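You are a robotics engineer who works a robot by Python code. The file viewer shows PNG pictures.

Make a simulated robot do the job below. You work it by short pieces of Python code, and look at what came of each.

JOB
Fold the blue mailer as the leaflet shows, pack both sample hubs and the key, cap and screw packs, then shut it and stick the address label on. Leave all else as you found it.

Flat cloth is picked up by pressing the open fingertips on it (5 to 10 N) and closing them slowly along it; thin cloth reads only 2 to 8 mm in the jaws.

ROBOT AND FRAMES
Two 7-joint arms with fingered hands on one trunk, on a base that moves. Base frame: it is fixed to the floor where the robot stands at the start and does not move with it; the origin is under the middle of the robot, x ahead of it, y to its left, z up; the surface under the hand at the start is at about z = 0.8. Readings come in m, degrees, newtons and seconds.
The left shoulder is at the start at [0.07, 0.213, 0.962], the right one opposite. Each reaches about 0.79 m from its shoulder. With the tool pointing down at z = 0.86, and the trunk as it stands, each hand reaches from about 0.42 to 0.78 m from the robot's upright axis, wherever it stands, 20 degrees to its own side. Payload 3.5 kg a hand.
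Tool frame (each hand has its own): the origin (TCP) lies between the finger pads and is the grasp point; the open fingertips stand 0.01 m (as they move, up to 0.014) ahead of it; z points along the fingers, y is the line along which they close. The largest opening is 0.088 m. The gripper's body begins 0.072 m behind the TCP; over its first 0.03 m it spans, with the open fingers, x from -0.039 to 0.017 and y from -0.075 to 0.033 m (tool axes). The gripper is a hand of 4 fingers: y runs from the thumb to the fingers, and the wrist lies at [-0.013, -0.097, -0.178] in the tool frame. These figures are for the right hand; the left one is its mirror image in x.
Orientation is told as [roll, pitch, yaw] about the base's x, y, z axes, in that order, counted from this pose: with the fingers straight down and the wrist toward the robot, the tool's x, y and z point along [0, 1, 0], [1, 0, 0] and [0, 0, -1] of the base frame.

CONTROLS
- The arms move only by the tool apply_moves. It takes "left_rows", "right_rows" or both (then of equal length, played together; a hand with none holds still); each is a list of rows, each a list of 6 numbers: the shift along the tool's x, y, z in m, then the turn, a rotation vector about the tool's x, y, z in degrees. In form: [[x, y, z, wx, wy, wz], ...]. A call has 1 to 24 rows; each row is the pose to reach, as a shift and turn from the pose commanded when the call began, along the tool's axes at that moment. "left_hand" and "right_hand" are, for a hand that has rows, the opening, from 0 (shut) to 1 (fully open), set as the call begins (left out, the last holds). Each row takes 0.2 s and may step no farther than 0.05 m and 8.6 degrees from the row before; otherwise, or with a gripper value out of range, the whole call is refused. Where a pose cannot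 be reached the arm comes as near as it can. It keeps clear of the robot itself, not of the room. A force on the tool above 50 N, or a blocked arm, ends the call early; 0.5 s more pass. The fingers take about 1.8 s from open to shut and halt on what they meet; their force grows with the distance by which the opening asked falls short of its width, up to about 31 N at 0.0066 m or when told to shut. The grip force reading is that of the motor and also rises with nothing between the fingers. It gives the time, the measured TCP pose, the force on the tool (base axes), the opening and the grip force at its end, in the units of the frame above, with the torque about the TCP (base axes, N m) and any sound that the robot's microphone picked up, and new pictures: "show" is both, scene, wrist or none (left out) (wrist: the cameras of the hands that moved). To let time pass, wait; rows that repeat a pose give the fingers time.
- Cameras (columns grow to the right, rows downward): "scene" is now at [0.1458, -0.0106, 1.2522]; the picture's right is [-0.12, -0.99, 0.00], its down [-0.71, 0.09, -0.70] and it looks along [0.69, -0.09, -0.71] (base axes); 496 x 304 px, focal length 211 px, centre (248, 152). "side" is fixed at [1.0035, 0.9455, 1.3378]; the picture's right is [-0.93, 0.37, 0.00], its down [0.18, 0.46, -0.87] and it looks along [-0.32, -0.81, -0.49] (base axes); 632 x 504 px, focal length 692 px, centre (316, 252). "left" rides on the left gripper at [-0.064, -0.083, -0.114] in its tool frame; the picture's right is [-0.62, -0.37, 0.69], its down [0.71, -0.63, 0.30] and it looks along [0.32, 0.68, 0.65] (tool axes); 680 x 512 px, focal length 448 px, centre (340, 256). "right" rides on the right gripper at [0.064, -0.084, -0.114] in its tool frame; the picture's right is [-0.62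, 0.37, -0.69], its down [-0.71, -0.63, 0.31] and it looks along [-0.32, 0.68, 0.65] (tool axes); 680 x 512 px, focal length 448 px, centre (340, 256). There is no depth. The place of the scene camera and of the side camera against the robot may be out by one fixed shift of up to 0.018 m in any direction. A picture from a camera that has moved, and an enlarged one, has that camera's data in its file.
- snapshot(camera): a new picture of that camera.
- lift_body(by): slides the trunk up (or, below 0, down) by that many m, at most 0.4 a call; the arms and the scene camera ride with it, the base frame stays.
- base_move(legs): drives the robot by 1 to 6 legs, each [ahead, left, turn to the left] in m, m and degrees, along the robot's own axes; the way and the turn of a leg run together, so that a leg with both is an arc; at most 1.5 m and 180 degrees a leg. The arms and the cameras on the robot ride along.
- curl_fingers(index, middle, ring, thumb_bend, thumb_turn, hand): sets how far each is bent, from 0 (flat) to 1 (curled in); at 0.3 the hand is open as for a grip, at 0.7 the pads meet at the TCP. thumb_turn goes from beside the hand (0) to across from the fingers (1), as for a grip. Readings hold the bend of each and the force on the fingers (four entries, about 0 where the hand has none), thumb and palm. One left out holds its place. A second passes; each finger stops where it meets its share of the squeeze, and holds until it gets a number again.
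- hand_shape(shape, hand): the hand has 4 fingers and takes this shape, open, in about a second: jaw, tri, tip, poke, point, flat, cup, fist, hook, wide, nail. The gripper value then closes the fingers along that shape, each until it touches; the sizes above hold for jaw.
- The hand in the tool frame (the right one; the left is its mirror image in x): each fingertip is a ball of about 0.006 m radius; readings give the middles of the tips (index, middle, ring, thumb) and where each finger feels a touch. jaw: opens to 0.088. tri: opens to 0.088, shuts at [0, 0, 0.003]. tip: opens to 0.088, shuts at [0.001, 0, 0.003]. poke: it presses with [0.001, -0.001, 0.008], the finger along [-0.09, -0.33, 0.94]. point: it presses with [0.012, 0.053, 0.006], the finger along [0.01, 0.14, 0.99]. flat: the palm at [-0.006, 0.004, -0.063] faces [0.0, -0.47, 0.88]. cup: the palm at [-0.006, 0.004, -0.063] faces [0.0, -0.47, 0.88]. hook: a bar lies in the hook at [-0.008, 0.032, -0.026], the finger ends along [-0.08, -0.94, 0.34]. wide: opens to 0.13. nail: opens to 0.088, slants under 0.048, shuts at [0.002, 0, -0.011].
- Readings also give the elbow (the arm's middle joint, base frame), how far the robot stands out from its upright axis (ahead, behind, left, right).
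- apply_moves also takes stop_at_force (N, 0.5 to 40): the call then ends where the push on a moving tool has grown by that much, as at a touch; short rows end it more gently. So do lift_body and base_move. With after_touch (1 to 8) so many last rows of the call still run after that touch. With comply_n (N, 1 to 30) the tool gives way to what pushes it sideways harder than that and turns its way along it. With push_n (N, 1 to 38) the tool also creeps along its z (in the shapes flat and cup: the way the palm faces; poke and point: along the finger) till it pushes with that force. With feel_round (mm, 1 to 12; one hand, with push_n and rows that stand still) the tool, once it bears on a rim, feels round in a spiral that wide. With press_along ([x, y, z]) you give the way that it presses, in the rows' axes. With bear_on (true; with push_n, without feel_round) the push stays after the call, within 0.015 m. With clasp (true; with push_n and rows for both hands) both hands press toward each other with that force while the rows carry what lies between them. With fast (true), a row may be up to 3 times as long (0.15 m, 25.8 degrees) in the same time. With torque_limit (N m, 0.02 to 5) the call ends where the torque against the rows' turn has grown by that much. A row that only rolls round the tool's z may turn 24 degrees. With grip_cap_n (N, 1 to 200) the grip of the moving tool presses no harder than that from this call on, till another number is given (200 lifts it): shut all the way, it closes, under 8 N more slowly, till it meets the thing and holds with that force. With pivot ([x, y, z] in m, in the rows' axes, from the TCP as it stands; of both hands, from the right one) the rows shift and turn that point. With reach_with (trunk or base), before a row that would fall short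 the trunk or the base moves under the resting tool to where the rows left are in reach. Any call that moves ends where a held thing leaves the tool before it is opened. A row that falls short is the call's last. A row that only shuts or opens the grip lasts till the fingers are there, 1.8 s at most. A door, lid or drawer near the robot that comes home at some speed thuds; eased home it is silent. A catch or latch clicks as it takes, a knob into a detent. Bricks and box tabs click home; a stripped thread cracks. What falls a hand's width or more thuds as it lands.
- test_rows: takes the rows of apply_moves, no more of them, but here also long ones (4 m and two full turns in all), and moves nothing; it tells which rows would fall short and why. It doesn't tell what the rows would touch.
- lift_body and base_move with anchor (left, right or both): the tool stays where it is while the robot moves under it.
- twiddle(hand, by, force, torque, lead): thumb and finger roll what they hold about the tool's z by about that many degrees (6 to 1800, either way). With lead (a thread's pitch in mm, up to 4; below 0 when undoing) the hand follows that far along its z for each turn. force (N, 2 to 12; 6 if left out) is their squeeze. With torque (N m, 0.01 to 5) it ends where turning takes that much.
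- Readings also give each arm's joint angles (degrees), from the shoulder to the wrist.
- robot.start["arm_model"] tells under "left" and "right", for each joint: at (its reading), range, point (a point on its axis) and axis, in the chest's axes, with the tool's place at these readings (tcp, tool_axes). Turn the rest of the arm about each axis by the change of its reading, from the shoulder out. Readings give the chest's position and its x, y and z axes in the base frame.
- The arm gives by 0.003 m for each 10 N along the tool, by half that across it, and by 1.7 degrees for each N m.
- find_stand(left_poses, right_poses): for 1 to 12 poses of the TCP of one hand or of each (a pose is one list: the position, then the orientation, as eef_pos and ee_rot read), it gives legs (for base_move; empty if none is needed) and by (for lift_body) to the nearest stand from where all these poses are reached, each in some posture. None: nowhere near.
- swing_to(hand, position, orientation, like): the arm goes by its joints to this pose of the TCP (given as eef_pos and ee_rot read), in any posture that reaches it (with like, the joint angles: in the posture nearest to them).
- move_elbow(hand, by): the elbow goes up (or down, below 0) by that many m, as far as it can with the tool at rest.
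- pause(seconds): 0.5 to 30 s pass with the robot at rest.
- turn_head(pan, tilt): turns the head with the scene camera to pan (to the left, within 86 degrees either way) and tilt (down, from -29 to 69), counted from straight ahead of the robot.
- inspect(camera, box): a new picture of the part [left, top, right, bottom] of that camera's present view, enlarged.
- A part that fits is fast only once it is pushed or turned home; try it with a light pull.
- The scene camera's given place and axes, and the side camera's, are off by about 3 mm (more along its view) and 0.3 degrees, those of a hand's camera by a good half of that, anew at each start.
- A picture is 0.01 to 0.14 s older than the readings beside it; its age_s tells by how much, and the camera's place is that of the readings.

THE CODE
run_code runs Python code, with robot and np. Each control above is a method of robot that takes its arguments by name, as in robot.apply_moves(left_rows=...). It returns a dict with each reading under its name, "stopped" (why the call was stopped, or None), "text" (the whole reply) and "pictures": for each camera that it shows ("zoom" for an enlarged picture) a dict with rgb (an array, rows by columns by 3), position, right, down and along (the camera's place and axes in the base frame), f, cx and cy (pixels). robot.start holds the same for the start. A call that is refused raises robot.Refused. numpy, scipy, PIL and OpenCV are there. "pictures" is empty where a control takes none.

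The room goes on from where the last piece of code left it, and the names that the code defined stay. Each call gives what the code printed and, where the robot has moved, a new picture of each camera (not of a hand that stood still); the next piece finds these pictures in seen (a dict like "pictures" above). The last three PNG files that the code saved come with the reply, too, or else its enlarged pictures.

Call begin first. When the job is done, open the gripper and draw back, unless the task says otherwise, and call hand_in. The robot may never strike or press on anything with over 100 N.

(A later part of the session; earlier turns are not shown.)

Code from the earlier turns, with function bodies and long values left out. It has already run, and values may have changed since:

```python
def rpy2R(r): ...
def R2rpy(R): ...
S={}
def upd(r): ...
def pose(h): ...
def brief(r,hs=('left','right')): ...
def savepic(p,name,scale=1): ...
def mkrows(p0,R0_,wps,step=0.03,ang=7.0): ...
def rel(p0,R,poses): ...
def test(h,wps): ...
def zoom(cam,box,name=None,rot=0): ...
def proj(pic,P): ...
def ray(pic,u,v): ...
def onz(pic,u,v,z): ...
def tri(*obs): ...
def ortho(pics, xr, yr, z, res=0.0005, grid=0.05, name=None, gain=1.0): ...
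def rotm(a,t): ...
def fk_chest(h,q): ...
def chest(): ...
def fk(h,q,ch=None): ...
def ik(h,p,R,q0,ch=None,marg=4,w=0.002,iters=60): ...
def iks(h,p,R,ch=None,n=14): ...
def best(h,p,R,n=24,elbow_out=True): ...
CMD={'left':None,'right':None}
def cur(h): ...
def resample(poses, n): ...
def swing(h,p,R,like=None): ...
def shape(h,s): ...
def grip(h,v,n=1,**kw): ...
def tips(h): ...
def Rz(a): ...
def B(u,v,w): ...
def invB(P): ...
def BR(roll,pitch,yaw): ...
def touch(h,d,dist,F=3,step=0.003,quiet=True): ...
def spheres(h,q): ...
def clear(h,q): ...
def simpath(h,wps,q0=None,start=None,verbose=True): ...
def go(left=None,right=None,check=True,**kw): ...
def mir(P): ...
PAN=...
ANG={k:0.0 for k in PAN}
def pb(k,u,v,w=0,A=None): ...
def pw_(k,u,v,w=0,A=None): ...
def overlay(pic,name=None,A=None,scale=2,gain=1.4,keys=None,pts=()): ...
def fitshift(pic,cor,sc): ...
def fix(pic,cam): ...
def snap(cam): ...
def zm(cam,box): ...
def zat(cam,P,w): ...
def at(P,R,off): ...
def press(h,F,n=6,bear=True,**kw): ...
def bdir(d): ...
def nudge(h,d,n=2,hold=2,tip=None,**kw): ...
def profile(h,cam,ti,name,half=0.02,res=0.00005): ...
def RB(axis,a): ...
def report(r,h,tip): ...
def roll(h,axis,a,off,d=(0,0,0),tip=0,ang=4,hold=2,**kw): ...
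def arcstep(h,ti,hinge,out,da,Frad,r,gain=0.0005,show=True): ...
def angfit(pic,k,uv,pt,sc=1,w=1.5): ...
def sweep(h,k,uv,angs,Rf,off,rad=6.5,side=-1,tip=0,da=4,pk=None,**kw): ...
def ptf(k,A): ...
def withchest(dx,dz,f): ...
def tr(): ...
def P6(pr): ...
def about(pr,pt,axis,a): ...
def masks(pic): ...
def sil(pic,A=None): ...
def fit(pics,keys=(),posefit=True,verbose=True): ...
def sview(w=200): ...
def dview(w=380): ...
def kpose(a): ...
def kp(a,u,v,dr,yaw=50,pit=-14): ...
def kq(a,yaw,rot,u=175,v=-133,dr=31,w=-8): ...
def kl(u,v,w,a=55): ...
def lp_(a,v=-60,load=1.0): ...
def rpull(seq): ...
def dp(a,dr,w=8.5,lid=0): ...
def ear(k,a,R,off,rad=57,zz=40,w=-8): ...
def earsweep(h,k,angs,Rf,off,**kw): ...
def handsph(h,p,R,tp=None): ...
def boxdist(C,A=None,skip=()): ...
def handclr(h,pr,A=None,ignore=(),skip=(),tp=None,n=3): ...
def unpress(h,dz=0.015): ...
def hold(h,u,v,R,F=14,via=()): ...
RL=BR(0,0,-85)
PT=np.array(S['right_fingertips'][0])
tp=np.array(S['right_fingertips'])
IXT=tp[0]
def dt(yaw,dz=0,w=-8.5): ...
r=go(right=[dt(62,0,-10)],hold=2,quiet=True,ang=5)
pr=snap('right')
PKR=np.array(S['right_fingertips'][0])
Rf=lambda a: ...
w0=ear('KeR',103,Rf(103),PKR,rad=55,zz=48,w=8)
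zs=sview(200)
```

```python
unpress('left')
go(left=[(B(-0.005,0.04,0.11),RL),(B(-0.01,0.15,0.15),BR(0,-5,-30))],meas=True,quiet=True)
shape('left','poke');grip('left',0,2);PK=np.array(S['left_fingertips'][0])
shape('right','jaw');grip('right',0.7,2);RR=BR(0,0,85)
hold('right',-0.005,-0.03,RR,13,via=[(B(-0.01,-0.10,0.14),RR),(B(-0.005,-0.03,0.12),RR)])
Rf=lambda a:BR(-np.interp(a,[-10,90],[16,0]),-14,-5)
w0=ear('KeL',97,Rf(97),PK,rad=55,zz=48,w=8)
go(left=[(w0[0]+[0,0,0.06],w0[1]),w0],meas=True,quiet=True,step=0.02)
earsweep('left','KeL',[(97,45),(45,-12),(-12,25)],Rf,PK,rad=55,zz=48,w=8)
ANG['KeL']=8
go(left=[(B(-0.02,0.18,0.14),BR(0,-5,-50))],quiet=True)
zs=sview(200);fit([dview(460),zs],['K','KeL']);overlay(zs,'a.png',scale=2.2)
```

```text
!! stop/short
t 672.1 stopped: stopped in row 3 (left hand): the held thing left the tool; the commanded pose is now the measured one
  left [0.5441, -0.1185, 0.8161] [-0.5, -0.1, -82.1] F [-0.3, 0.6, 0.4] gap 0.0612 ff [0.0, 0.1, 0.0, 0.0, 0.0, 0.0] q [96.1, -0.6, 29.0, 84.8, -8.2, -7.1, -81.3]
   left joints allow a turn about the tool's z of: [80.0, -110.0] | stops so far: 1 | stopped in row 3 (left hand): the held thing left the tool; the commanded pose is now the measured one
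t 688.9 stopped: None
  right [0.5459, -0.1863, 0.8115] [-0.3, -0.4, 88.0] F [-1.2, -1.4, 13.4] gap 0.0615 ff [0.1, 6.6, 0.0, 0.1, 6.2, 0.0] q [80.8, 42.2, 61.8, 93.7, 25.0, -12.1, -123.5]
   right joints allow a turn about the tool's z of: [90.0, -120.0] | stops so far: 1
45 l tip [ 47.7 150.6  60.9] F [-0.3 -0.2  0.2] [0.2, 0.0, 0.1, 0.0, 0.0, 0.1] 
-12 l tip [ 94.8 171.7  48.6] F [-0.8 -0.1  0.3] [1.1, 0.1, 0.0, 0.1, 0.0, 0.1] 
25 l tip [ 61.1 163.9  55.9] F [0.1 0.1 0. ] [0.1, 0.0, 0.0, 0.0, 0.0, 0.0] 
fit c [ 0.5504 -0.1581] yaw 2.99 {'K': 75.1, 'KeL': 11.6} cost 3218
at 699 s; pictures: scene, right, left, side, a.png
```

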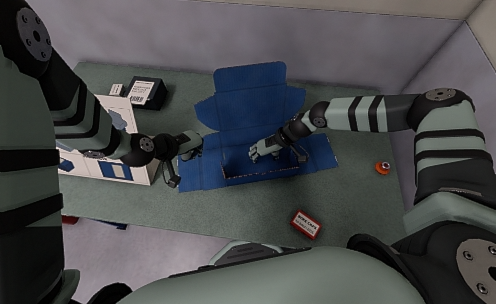

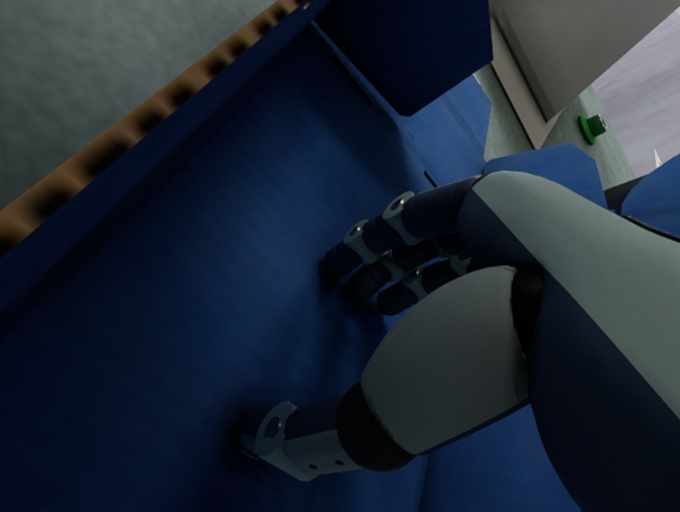

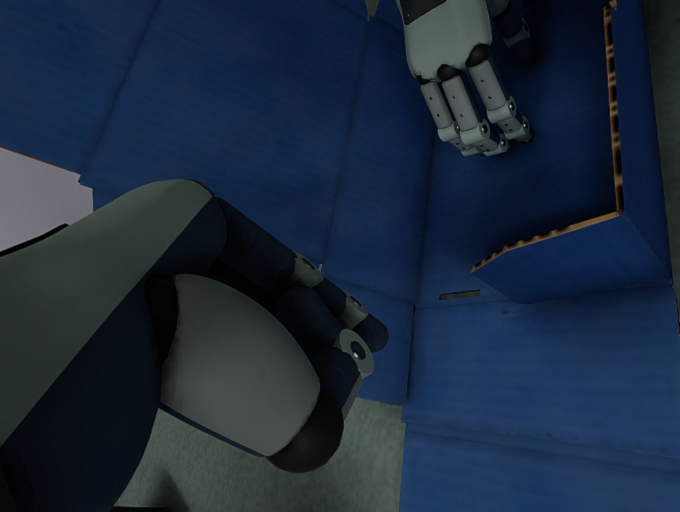

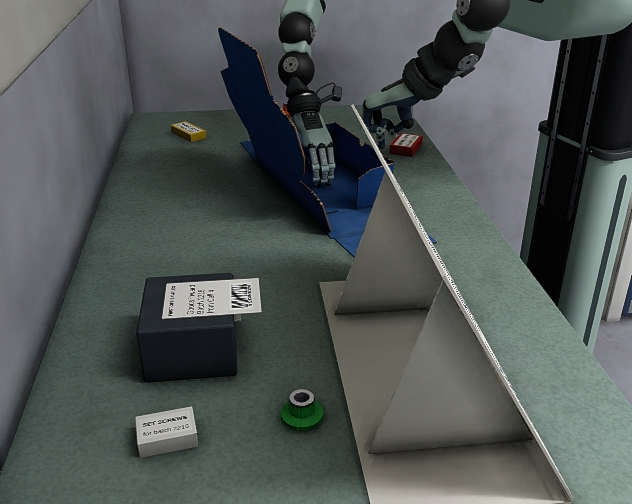

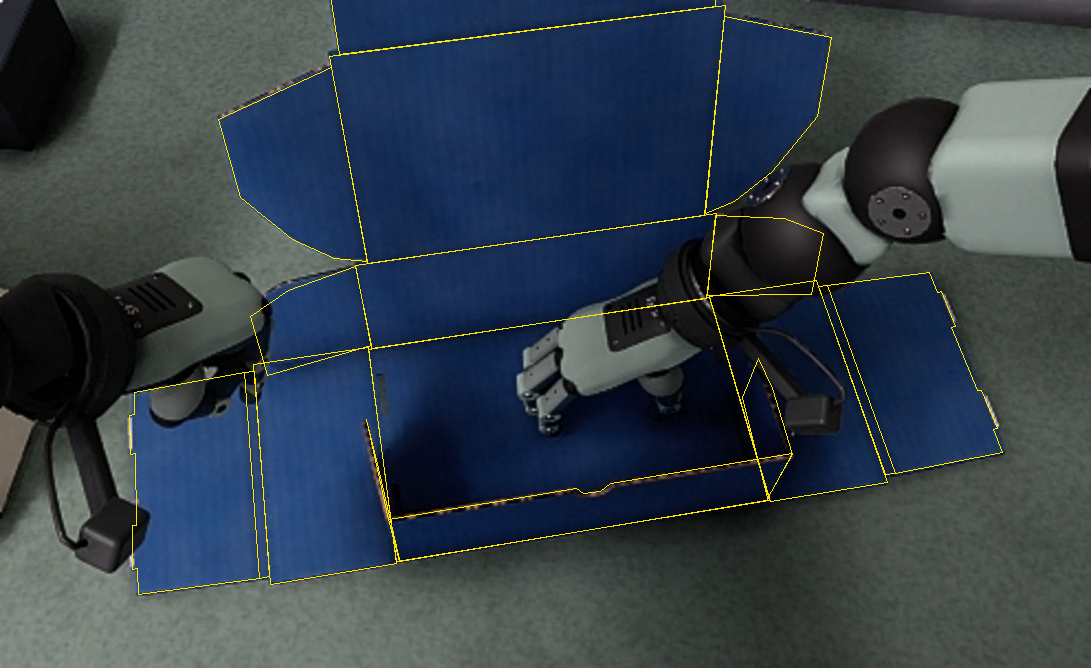

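```python
ANG['KeL']=0
shape('left','jaw');grip('left',0.9,2);RL2=BR(0,0,-88)
hold('left',-0.032,0.21,RL2,14,via=[(B(-0.032,0.21,0.12),RL2)])
unpress('right')
go(right=[(B(-0.005,-0.03,0.11),RR),(B(-0.0,-0.12,0.2),BR(0,-5,60))],meas=True,quiet=True)
shape('right','point');r=upd(robot.curl_fingers(thumb_bend=1.0,thumb_turn=1.0,hand='right'));PT=np.array(S['right_fingertips'][0])
e=pb('T',373,-60)
go(right=[at(B(0.06,-0.09,0.29),BR(0,-5,55),PT),at(B(e[0]-0.03,-0.07,e[2]+0.04),BR(0,-3,55),PT),at(B(e[0]+0.018,-0.06,e[2]+0.03),BR(0,-3,55),PT),at(B(e[0]+0.018,-0.06,e[2]-0.012),BR(0,-3,55),PT)],meas=True,quiet=True)
rpull([(75,114,0.2,1),(110,78,0.8,0)])
ANG.update(K=88,lid=-1,T=0)
zd=dview(460);zs=sview(200);fit([zd,zs],['K','lid'])
overlay(zd,'b.png',scale=1.5,pts=tips('right'))
```

```text
t 707.2 stopped: None
  left [0.5078, 0.0484, 0.8109] [0.5, -1.1, -85.2] F [-1.6, 1.8, 14.4] gap 0.0774 ff [0.2, 12.7, 0.0, 0.0, 1.8, 0.1] q [101.0, -1.7, -12.7, 95.0, -51.0, -3.0, -84.8]
   left joints allow a turn about the tool's z of: [100.0, -310.0] | stops so far: 1
114 wall 0.048 r tip [-57.  -62.  247.2] F [0.6 0.1 0.7] [0.5, 0.0, 0.1, 0.0, 0.0, 0.1] 
78 wall 0.166 r tip [147.6 -62.4 276.3] F [ 0.1 -0.  -0.1] [0.0, 0.1, 0.0, 0.1, 0.0, 0.1] 
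fit c [ 0.5504 -0.1583] yaw 3.00 {'K': 86.8, 'lid': -1.0} cost 2155
at 725 s; pictures: scene, right, left, side, b.png
```

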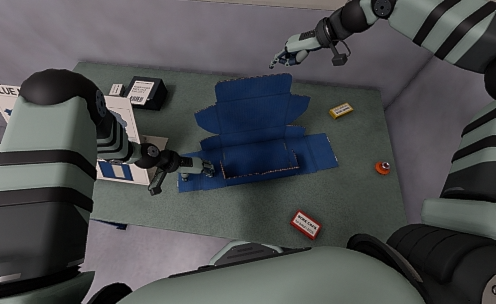

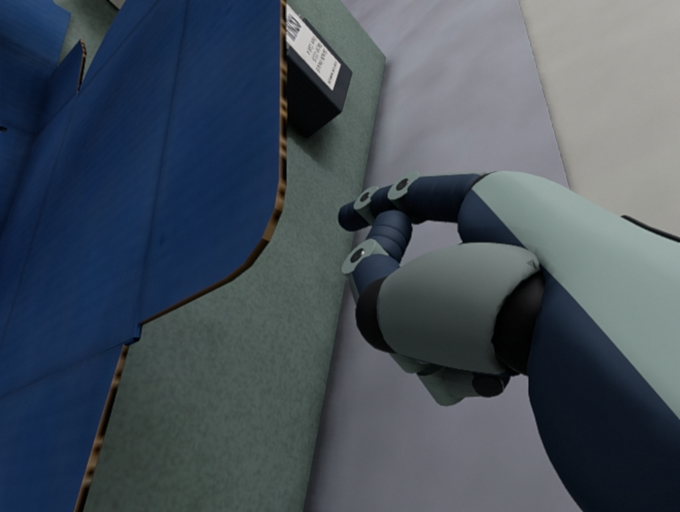

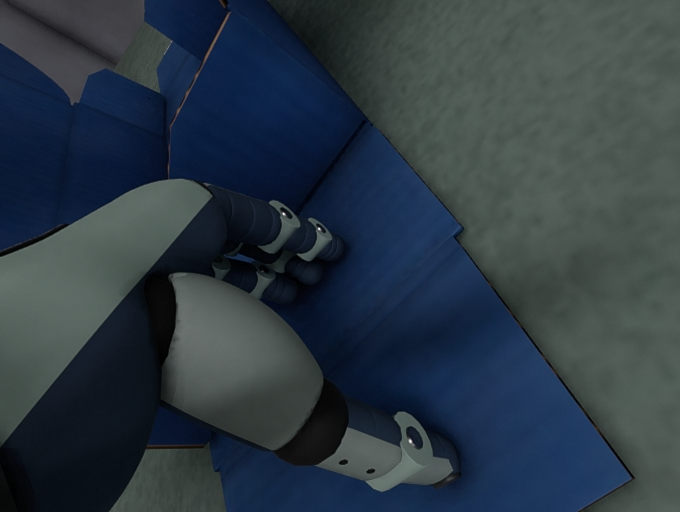

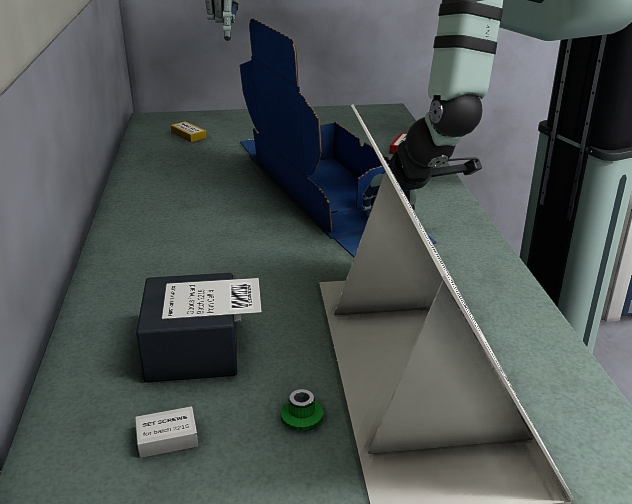

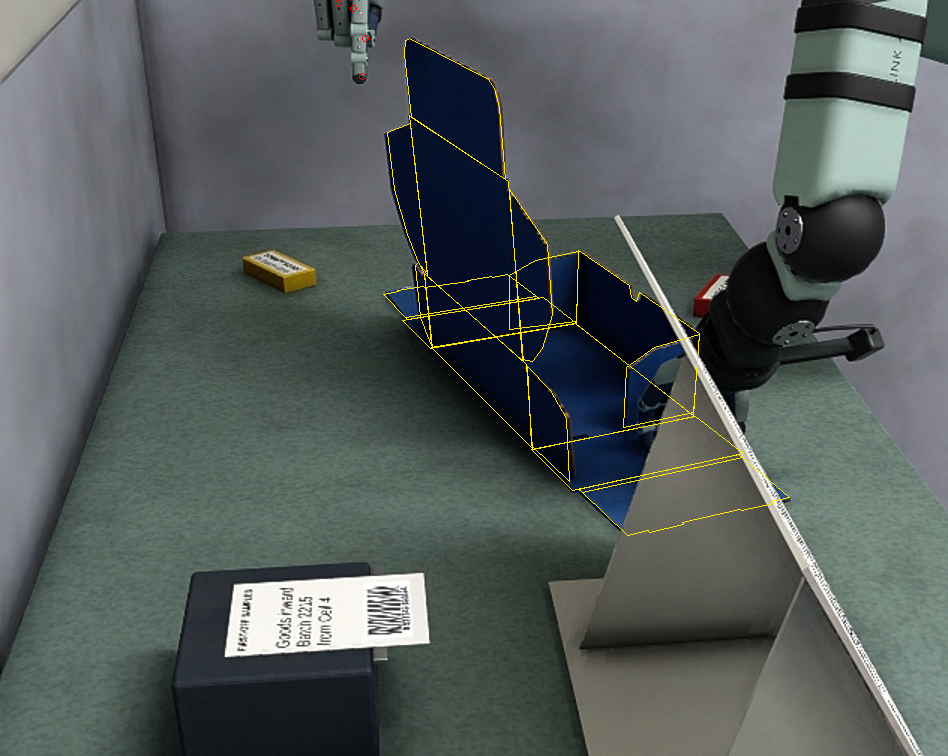

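```python
_lp=lp_
def lp_(a,v=-25,load=1.0): return _lp(a,v,load)
rpull([(80,117.5,0.0,1),(112,80,0.8,0)])
ANG.update(K=90,lid=-1,T=0)
p,R=cur('right');go(right=[(p+[0,0,0.04],R)],quiet=True)
fit([dview(460),sview(200)],['K','lid'])
Re=BR(0,-25,72)
w=[at(B(0.15,-0.17,0.30),BR(0,-10,55),PT),at(B(0.13,-0.225,0.14),BR(0,-20,60),PT),at(B(0.10,-0.215,0.03),Re,PT),ear('KeR',-8,Re,PT,zz=18)]
go(right=w,meas=True,quiet=True)
Rf=lambda a:BR(0,-22,72-a*0.06)
print([handclr('right',ear('KeR',a,Rf(a),PT,zz=18),{'KeR':max(a,0)},ignore=('t0',),n=2) for a in(0,40,90,125)])
earsweep('right','KeR',[(-8,60),(60,122),(122,60)],Rf,PT,zz=18)
ANG['KeR']=88
zs=sview(200);fit([dview(460),zs],['K','lid']);overlay(zs,'a.png',scale=2.2);overlay(snap('right'),'b.png',scale=1.5,gain=1.8)
```

```text
117.5 wall 0.054 r tip [-71.4 -29.8 237.4] F [0.8 0.1 0.3] [0.2, 0.1, 0.0, 0.0, 0.2, 0.1] 
80 wall 0.174 r tip [139.9 -28.7 278.1] F [ 0.4 -0.2 -0.2] [0.1, 0.0, 0.0, 0.1, 0.0, 0.0] 
fit c [ 0.5507 -0.1588] yaw 3.09 {'K': 89.0, 'lid': -1.1} cost 2172
right sim err 0.013 jointmargin 9 {'rwall': 0.113, 'bwall': 0.196, 'leaf': 0.419, 'table': 0.038} [  57.   37.   76.   21.    0.  -75. -124.]
Traceback (most recent call last):
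  File "code84", line 10, in <module>
    go(right=w,meas=True,quiet=True)
    ~~^^^^^^^^^^^^^^^^^^^^^^^^^^^^^^
  File "code18", line 35, in go
    simpath(h,w);raise RuntimeError('clearance/reach '+h)
                 ^^^^^^^^^^^^^^^^^^^^^^^^^^^^^^^^^^^^^^^^
RuntimeError: clearance/reach right
at 737 s; pictures: scene, right, left, side, 719_zoom.png, 721_zoom.png
```

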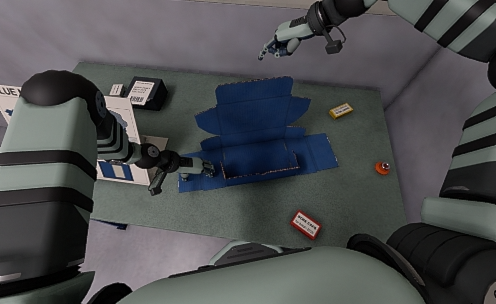

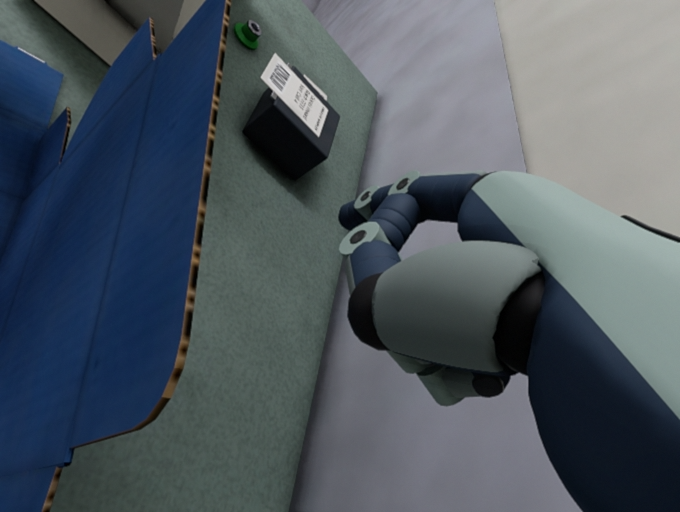

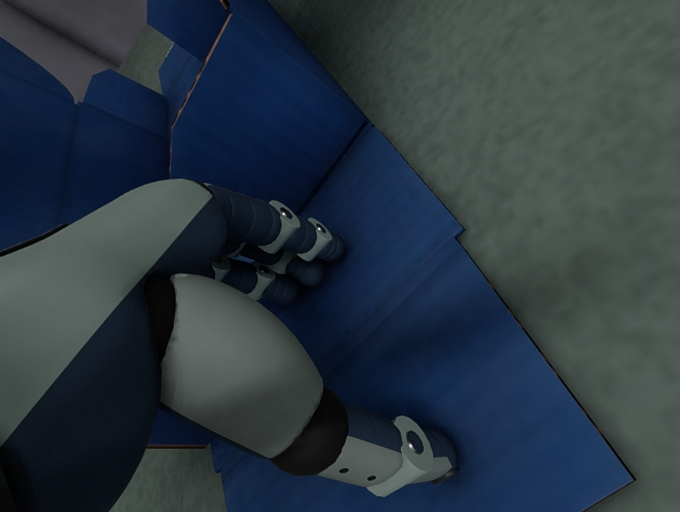

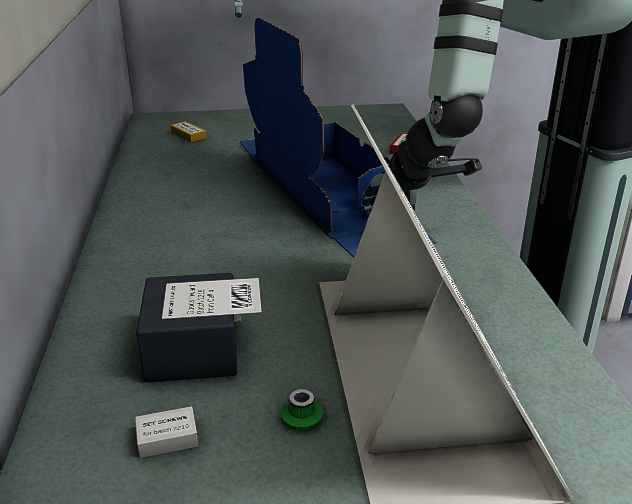

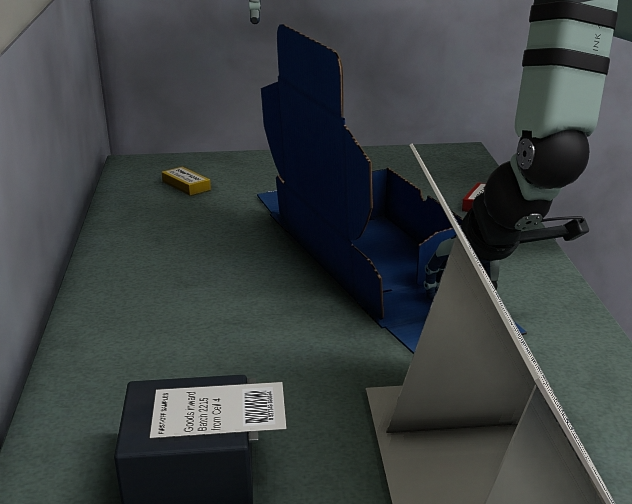

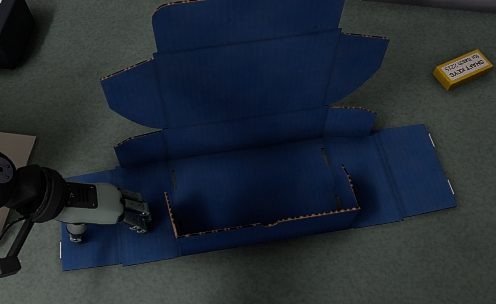

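```python
import inspect as _insp
a=sview(220);b=dview(400)
overlay(a,'a.png',scale=1.5);overlay(b,'b.png',scale=1.5)
s=snap('side');savepic(s,'c.png') if 'savepic' in globals() else None
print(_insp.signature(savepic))
print(PAN)
print(pose('left'),pose('right'))
```

```text
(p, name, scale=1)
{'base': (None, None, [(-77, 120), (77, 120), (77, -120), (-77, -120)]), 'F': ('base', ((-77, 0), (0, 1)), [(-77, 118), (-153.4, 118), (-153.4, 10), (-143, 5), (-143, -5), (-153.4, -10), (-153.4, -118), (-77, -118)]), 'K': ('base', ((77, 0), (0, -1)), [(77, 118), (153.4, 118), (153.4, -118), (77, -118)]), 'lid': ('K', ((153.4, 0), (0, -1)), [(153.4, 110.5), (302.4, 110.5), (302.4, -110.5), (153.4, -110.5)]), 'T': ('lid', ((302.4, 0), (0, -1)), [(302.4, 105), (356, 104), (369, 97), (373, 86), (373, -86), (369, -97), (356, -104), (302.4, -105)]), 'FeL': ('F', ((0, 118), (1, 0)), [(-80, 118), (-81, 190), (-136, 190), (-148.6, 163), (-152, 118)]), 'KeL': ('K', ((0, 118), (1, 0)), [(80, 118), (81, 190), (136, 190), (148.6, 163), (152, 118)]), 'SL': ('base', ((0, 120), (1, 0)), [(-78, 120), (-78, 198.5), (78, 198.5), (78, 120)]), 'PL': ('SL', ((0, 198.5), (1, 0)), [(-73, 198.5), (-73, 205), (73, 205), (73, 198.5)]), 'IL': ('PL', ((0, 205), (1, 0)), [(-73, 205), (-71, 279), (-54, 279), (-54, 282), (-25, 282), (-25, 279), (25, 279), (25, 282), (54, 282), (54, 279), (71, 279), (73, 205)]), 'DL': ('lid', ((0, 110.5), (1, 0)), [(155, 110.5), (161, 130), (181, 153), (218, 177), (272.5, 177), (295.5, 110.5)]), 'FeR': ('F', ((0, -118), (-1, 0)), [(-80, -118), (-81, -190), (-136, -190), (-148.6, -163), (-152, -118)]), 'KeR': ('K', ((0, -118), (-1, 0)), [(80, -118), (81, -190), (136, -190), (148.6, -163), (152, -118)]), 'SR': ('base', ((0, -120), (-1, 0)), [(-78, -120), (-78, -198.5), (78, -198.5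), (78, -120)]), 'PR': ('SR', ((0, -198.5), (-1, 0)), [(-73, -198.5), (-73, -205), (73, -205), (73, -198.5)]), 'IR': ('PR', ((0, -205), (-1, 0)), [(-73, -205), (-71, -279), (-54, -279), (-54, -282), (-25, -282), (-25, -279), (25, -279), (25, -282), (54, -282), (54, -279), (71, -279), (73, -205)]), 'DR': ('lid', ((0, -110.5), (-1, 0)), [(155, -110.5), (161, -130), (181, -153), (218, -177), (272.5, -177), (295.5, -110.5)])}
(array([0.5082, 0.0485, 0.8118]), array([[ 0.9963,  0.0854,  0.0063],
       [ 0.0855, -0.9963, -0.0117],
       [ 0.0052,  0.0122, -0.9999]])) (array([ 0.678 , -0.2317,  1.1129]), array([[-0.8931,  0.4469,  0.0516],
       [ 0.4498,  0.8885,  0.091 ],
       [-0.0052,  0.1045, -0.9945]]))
at 741 s; pictures: a.png, b.png, c.png
```

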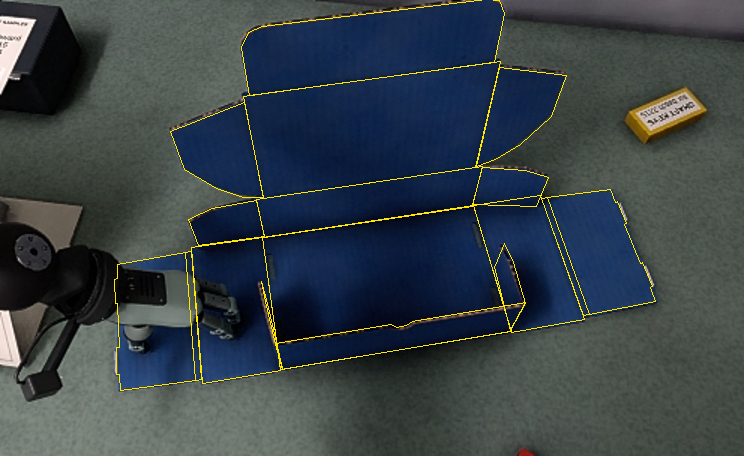

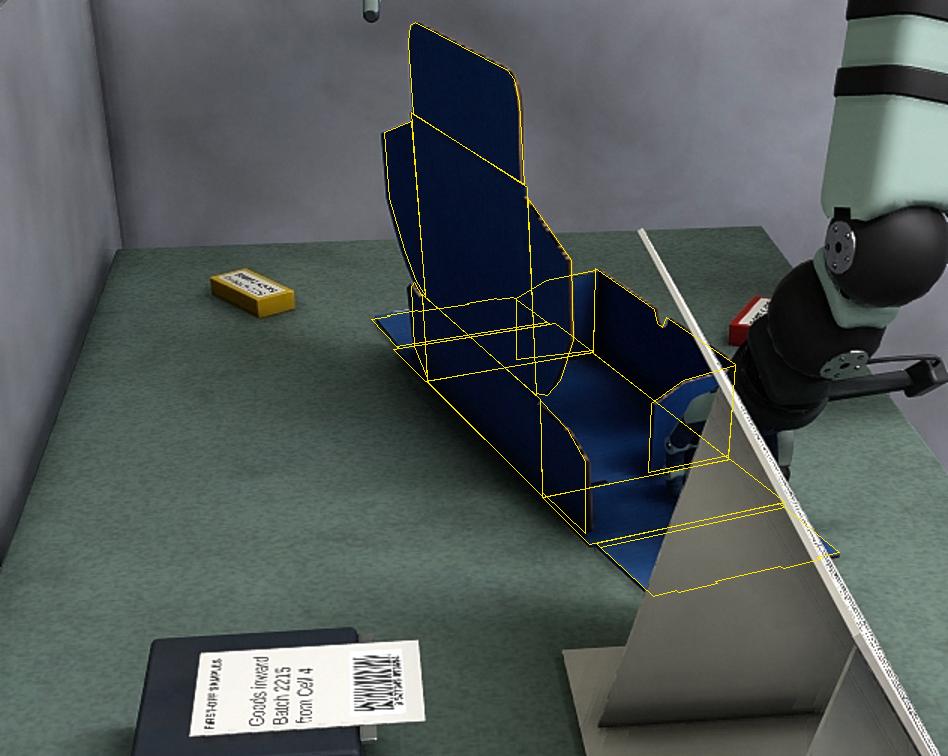

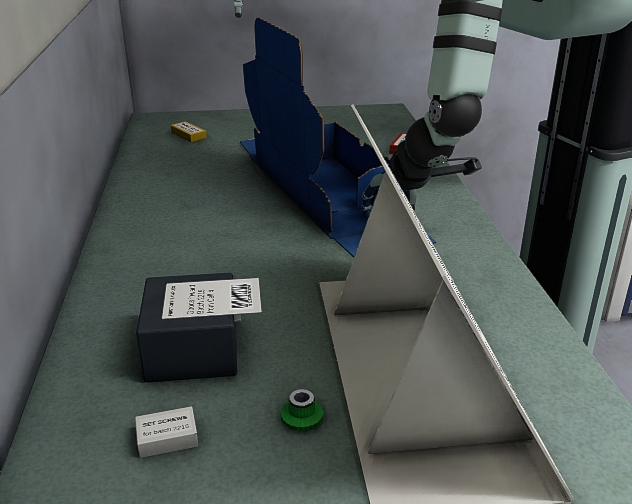

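```python
r=upd(robot.lift_body(by=-0.06,anchor='both'));brief(r);CMD['left']=CMD['right']=None
print(S['chest position'])
Rr=BR(0,-25,70)
w=[at(B(0.15,-0.17,0.30),BR(0,-10,55),PT),at(B(0.13,-0.225,0.14),BR(0,-20,60),PT),at(B(0.10,-0.215,0.03),Rr,PT),ear('KeR',-4,Rr,PT,zz=18)]
simpath('right',w)
for x in w: print(handclr('right',x))
for a in (0,30,60,90,110,128):
    for Rr_ in (BR(0,-25,70),BR(0,-15,70),BR(0,-5,80),BR(0,5,80)):
        print(a,np.round(R2rpy(Rr_)),handclr('right',ear('KeR',a,Rr_,PT,zz=18),{'KeR':a},ignore=('t0',)))
```

```text
t 744.5 stopped: None
  left [0.5084, 0.0482, 0.812] [0.4, -1.0, -84.9] F [-1.5, 1.6, 12.8] gap 0.0727 ff [0.1, 11.4, 0.0, 0.1, 1.4, 0.0] q [112.3, -3.1, -14.1, 104.2, -52.6, -5.5, -84.0]
  right [0.678, -0.232, 1.113] [-0.3, -6.0, 63.3] F [0.4, 0.4, 0.0] gap 0.0262 ff [0.0, 0.1, 0.0, 0.0, 0.0, 0.0] q [119.3, 43.7, 77.2, 79.8, 56.3, -32.7, -97.6]
   stops so far: 1
[0.1022, -0.0899, 1.1668]
right sim err 0.000 jointmargin 27 {'rwall': 0.109, 'bwall': 0.196, 'leaf': 0.419, 'table': 0.038} [  68.   54.   77.   53.   14.  -60. -130.]
[(86, 'T', 't0'), (107, 'DR', 't0'), (107, 'lid', 't0')]
[(60, 'DR', 't0'), (100, 'KeR', 't0'), (118, 'lid', 't0')]
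[(24, 'table', 't0'), (29, 'IR', 'th'), (33, 'PR', 't0')]
[(13, 'KeR', 'f0'), (15, 'table', 't0'), (16, 'SR', 't0')]
0 [  0. -25.  73.] [(-4, 'KeR', 'f0'), (19, 'IR', 'th'), (22, 'table', 'th')]
0 [ -0. -15.  73.] [(-3, 'KeR', 'f0'), (31, 'SR', 'f0'), (32, 'IR', 'th')]
0 [ 0. -5. 83.] [(-3, 'KeR', 'f0'), (33, 'SR', 'f0'), (35, 'table', 'f0')]
0 [-0.  5. 83.] [(-3, 'KeR', 't3'), (27, 'DR', 'palm'), (34, 'SR', 'f0')]
30 [  0. -25.  73.] [(2, 'KeR', 'f0'), (20, 'IR', 'th'), (23, 'table', 'th')]
30 [ -0. -15.  73.] [(2, 'KeR', 'f0'), (31, 'SR', 'f0'), (32, 'IR', 'th')]
30 [ 0. -5. 83.] [(2, 'KeR', 'f0'), (32, 'SR', 'f0'), (35, 'table', 'f0')]
30 [-0.  5. 83.] [(1, 'KeR', 'f0'), (27, 'DR', 'palm'), (33, 'SR', 'f0')]
60 [  0. -25.  73.] [(8, 'KeR', 'f0'), (20, 'IR', 'th'), (23, 'table', 'th')]
60 [ -0. -15.  73.] [(6, 'KeR', 'f0'), (32, 'SR', 'f0'), (33, 'IR', 'th')]
60 [ 0. -5. 83.] [(4, 'KeR', 'f0'), (33, 'SR', 'f0'), (35, 'DR', 'palm')]
60 [-0.  5. 83.] [(1, 'KeR', 'f0'), (19, 'DR', 'palm'), (33, 'SR', 'f0')]
90 [  0. -25.  73.] [(11, 'KeR', 'f0'), (20, 'SR', 'th'), (21, 'FeR', 'f0')]
90 [ -0. -15.  73.] [(8, 'KeR', 'f0'), (20, 'FeR', 'f0'), (32, 'SR', 'f0')]
90 [ 0. -5. 83.] [(5, 'KeR', 'f0'), (21, 'FeR', 'f0'), (25, 'DR', 'f2')]
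90 [-0.  5. 83.] [(1, 'KeR', 'f0'), (18, 'DR', 'f2'), (21, 'FeR', 'f0')]
110 [  0. -25.  73.] [(12, 'KeR', 'f0'), (14, 'FeR', 'f0'), (20, 'SR', 'th')]
110 [ -0. -15.  73.] [(9, 'KeR', 'f0'), (12, 'FeR', 't3'), (32, 'SR', 'f0')]
110 [ 0. -5. 83.] [(5, 'KeR', 'f0'), (15, 'FeR', 't3'), (20, 'DR', 'f2')]
110 [-0.  5. 83.] [(1, 'KeR', 'f0'), (14, 'FeR', 't3'), (17, 'DR', 'f2')]
128 [  0. -25.  73.] [(11, 'FeR', 't3'), (11, 'KeR', 'f0'), (20, 'SR', 'th')]
128 [ -0. -15.  73.] [(8, 'KeR', 'f0'), (13, 'FeR', 't3'), (27, 'DR', 'f2')]
128 [ 0. -5. 83.] [(4, 'KeR', 'f0'), (13, 'DR', 'f2'), (19, 'K', 'f2')]
128 [-0.  5. 83.] [(1, 'KeR', 'f0'), (11, 'DR', 'f2'), (12, 'lid', 'f2')]
at 745 s; pictures: scene, side
```

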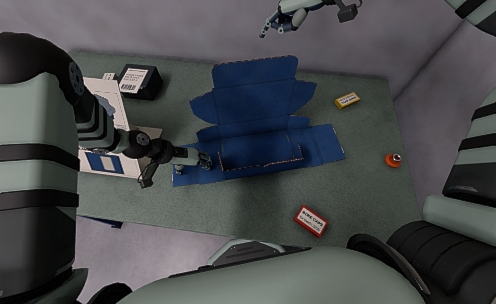

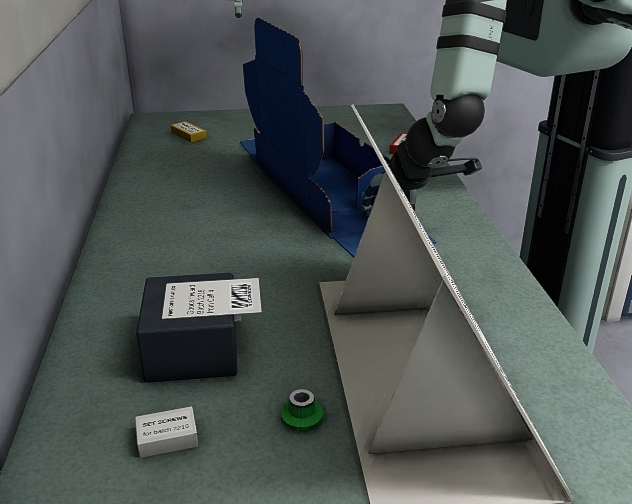

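```python
print(S['right_fingertips'])
Rr=BR(0,-18,78)
w=[at(B(0.15,-0.17,0.30),BR(0,-10,55),PT),at(B(0.13,-0.225,0.14),BR(0,-20,60),PT),at(B(0.105,-0.21,0.03),Rr,PT),ear('KeR',-6,Rr,PT,zz=18)]
r=go(right=w,meas=True,quiet=True);report(r,'right',0)
earsweep('right','KeR',[(-6,30),(30,60),(60,90),(90,110),(110,126)],lambda a:Rr,PT,zz=18)
a=sview(220);b=dview(400)
overlay(a,'a.png',scale=1.5,A={'KeR':126});overlay(b,'b.png',scale=1.5,A={'KeR':126})
```

```text
[[0.012, 0.0531, -0.0004], [-0.0081, -0.0057, -0.0478], [-0.0208, -0.0077, -0.0517], [0.0145, 0.0305, -0.0355]]
r tip [  90.2 -173.8   22.3] F [0.1 0.2 0.8] [0.1, 0.0, 0.0, 0.1, 0.0, 0.0] 
30 r tip [  56.  -172.6   21.4] F [ 0.2 -0.4  0.2] [0.1, 0.0, 0.0, 0.0, 0.1, 0.0] 
60 r tip [  33.4 -153.7   22. ] F [ 0.4 -0.4 -0.3] [0.5, 0.0, 0.1, 0.1, 0.0, 0.0] 
90 r tip [  18.7 -127.5   19.8] F [-0.  -0.5  0.1] [0.7, 0.1, 0.0, 0.0, 0.0, 0.1] 
110 r tip [  19.  -108.1   22.1] F [-0.4 -0.8  0.1] [0.7, 0.1, 0.0, 0.1, 0.0, 0.0] 
126 r tip [ 24.  -93.   21.7] F [ 0.3 -0.9 -0.4] [0.9, 0.0, 0.0, 0.1, 0.0, 0.0]
at 759 s; pictures: scene, right, side, a.png, b.png
```

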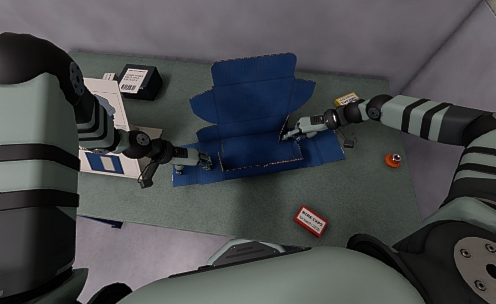

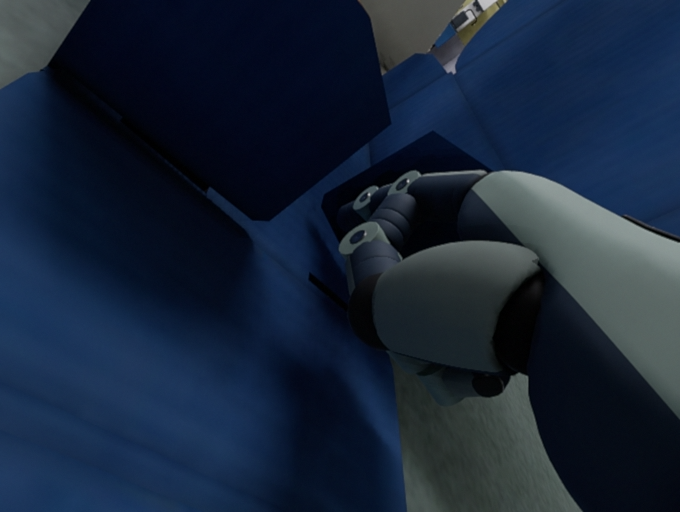

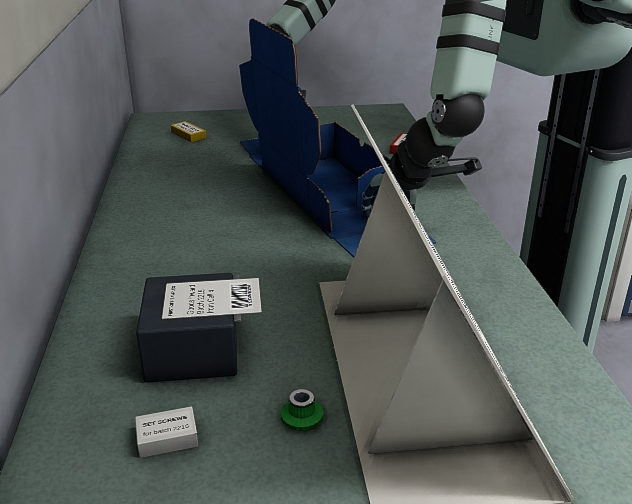

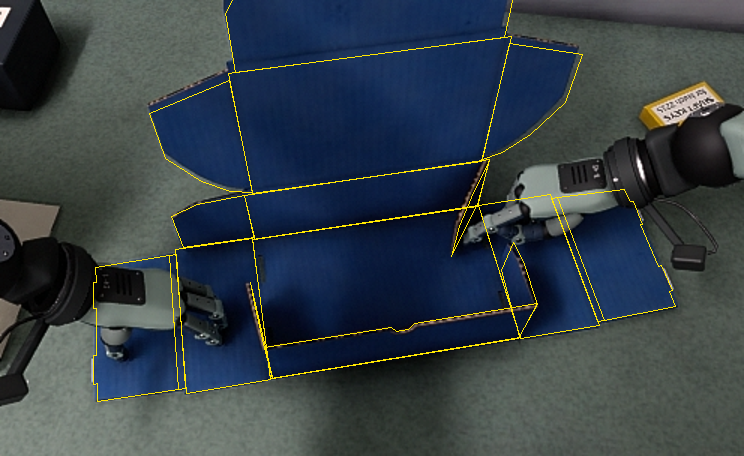

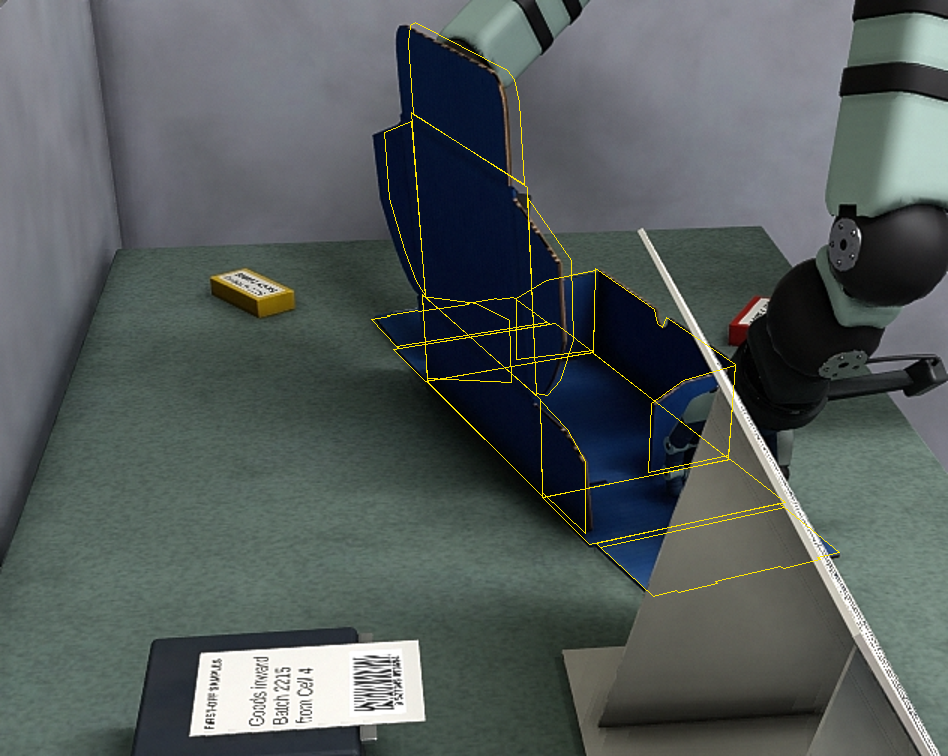

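```python
earsweep('right','KeR',[(126,100),(100,66)],lambda a:Rr,PT,zz=18)
a=sview(220);b=dview(400)
ANG['KeR']=85
fit([a,b],['K','lid','KeR'])
overlay(a,'a.png',scale=1.5);overlay(b,'b.png',scale=1.5)
```

```text
100 r tip [  18.6 -117.5   22.6] F [-0.1 -0.2  0.1] [0.3, 0.1, 0.0, 0.1, 0.0, 0.0] 
66 r tip [  29.  -147.4   21.4] F [ 0.1 -0.1  0.2] [0.1, 0.1, 0.0, 0.1, 0.0, 0.1] 
fit c [ 0.5506 -0.1591] yaw 3.06 {'K': 85.6, 'lid': -0.9, 'KeR': 91.0} cost 2625
at 762 s; pictures: scene, right, side, a.png, b.png
```

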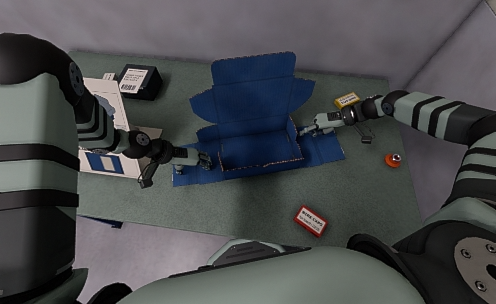

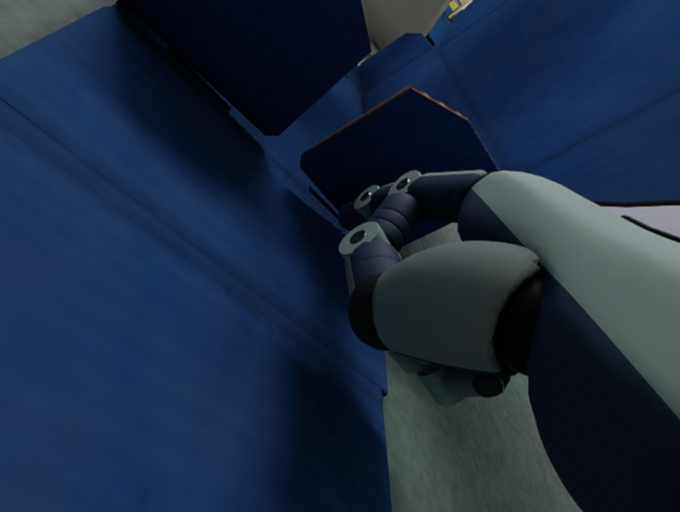

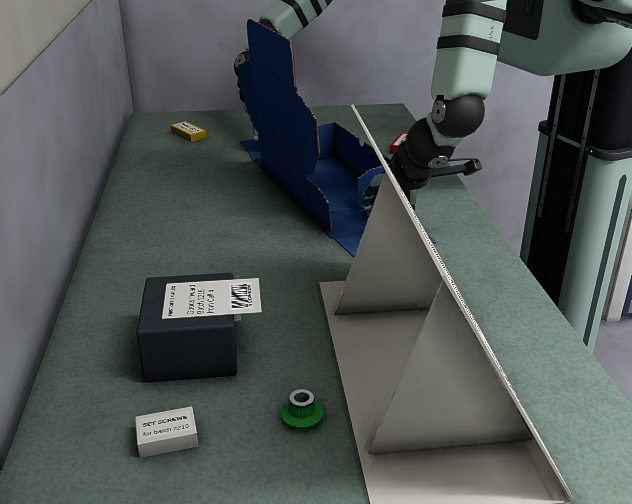

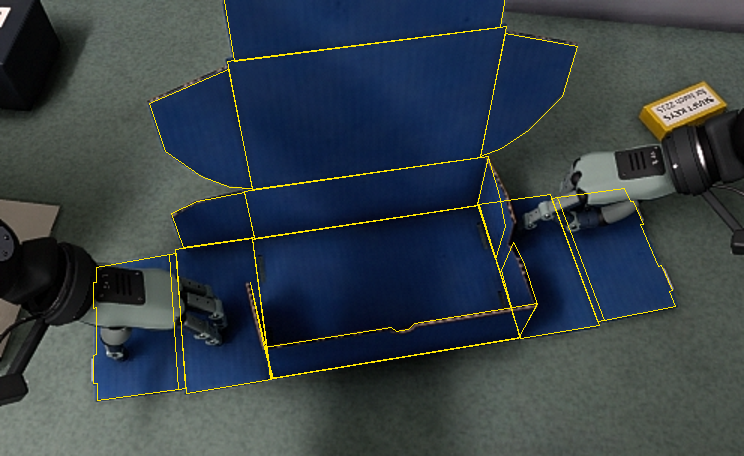

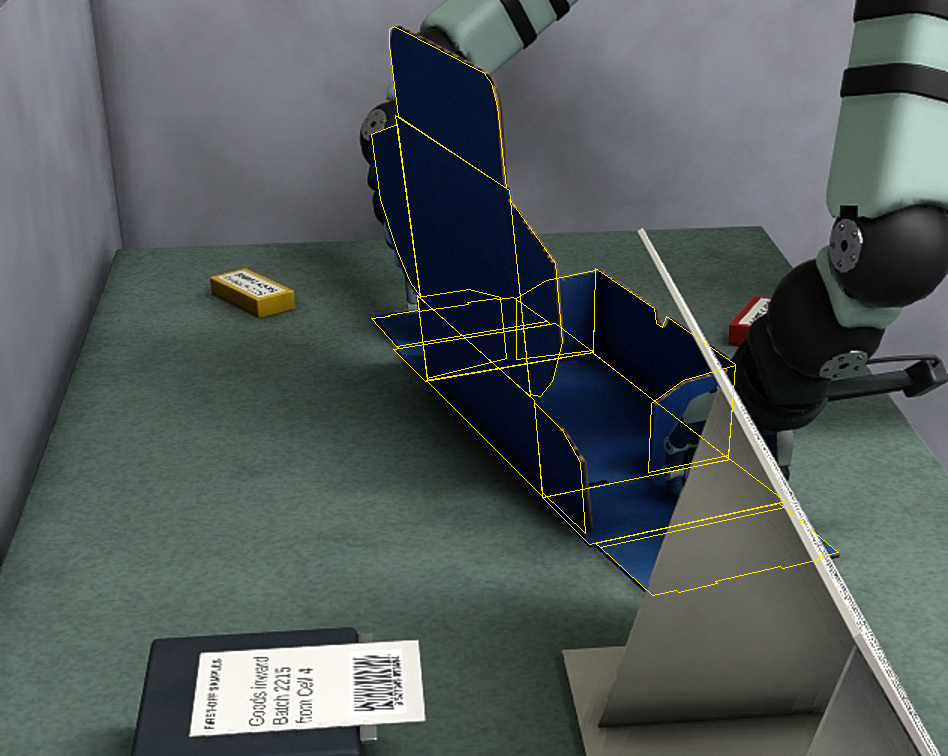

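```python
ANG['KeR']=86
r=go(right=[at(B(0.02,-0.19,0.07),Rr,PT),(B(0.0,-0.22,0.09),RR)],quiet=True);report(r,'right',0)
shape('right','jaw');grip('right',0.7,n=2)
print(handclr('right',(B(-0.005,-0.215,0.012),RR),ignore=('t0','t1','t2','t3'),skip=('SR','PR','IR')))
hold('right',-0.005,-0.215,RR,F=14)
unpress('left')
r=go(left=[(B(-0.02,0.21,0.07),RL2)],quiet=True,meas=True);brief(r)
shape('left','poke');print(S['left_fingertips'])
Rl=BR(-18,-15,5)
for zz in (46,30,20):
  for a,rad in ((-8,55),(30,55),(60,50),(90,42),(110,52),(128,62)):
    x=ear('KeL',a,Rl,PK,rad=rad,zz=zz)
    print(zz,a,handclr('left',x,{'KeL':max(a,0)},ignore=('t0',)))
```

```text
r tip [  -6.8 -166.5   90.7] F [-1.1 -0.7  0.3] [0.1, 0.1, 0.0, 0.0, 0.0, 0.0] 
[(12, 'table', 'th'), (41, 'KeR', 'f1'), (46, 'FeR', 'f1')]
t 771.6 stopped: None
  right [0.5558, -0.3718, 0.8134] [-0.4, -0.5, 88.1] F [-4.0, -0.5, 15.4] gap 0.0606 ff [0.0, 12.6, 0.0, 0.0, 2.3, 0.0] q [97.0, 62.8, 53.6, 88.4, 37.2, -35.0, -141.3]
   right joints allow a turn about the tool's z of: [110.0, -130.0] | stops so far: 1
t 773.8 stopped: None
  left [0.5195, 0.0496, 0.8699] [-0.2, 0.2, -85.0] F [-0.8, 0.0, 0.6] gap 0.0793 ff [0.0, 0.1, 0.0, 0.0, 0.1, 0.1] q [123.0, -4.4, -14.8, 107.3, -53.2, -12.2, -78.7]
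  right [0.5574, -0.3722, 0.8127] [-0.4, -0.1, 88.1] F [-1.1, -2.3, 14.3] gap 0.0596 ff [6.9, 0.6, 0.0, 0.1, 6.3, 0.0] q [97.4, 62.9, 53.6, 88.7, 37.5, -34.6, -141.2]
   left joints allow a turn about the tool's z of: [100.0, -60.0] | stops so far: 1
[[-0.0009, 0.0028, 0.0022], [0.0085, -0.0033, -0.0379], [0.0209, -0.0061, -0.0434], [-0.0083, 0.001, -0.0309]]
46 -8 [(5, 'KeL', 't3'), (9, 'DL', 'palm'), (50, 'K', 't3')]
46 30 [(6, 'KeL', 'f0'), (25, 'DL', 'f0'), (47, 'FeL', 'th')]
46 60 [(7, 'KeL', 'f0'), (27, 'FeL', 'th'), (31, 'DL', 'f1')]
46 90 [(6, 'KeL', 'f0'), (10, 'FeL', 'th'), (24, 'DL', 'f1')]
46 110 [(4, 'KeL', 'f0'), (8, 'FeL', 'th'), (32, 'DL', 'f1')]
46 128 [(3, 'KeL', 'f0'), (21, 'FeL', 't2'), (34, 'DL', 'f1')]
30 -8 [(-4, 'KeL', 't3'), (17, 'DL', 'palm'), (47, 'table', 'f0')]
30 30 [(-6, 'KeL', 't3'), (29, 'DL', 'f0'), (43, 'FeL', 'th')]
30 60 [(-3, 'KeL', 't3'), (21, 'FeL', 'th'), (38, 'DL', 'f1')]
30 90 [(-2, 'FeL', 'th'), (4, 'KeL', 't3'), (30, 'DL', 'f1')]
30 110 [(1, 'FeL', 'th'), (4, 'KeL', 'f0'), (34, 'DL', 'f1')]
30 128 [(3, 'KeL', 'f0'), (8, 'FeL', 't2'), (31, 'F', 'ring')]
20 -8 [(-4, 'KeL', 't3'), (22, 'DL', 'palm'), (37, 'table', 'f0')]
20 30 [(-6, 'KeL', 't3'), (33, 'DL', 'f0'), (36, 'SL', 'f0')]
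20 60 [(-3, 'KeL', 't3'), (21, 'FeL', 'th'), (38, 'SL', 'f0')]
20 90 [(-2, 'FeL', 'th'), (4, 'KeL', 't3'), (35, 'DL', 'f1')]
20 110 [(-4, 'FeL', 'th'), (4, 'KeL', 'f0'), (31, 'F', 'ring')]
20 128 [(3, 'KeL', 'f0'), (5, 'FeL', 't2'), (21, 'F', 'ring')]
at 775 s; pictures: scene, right, left, side
```

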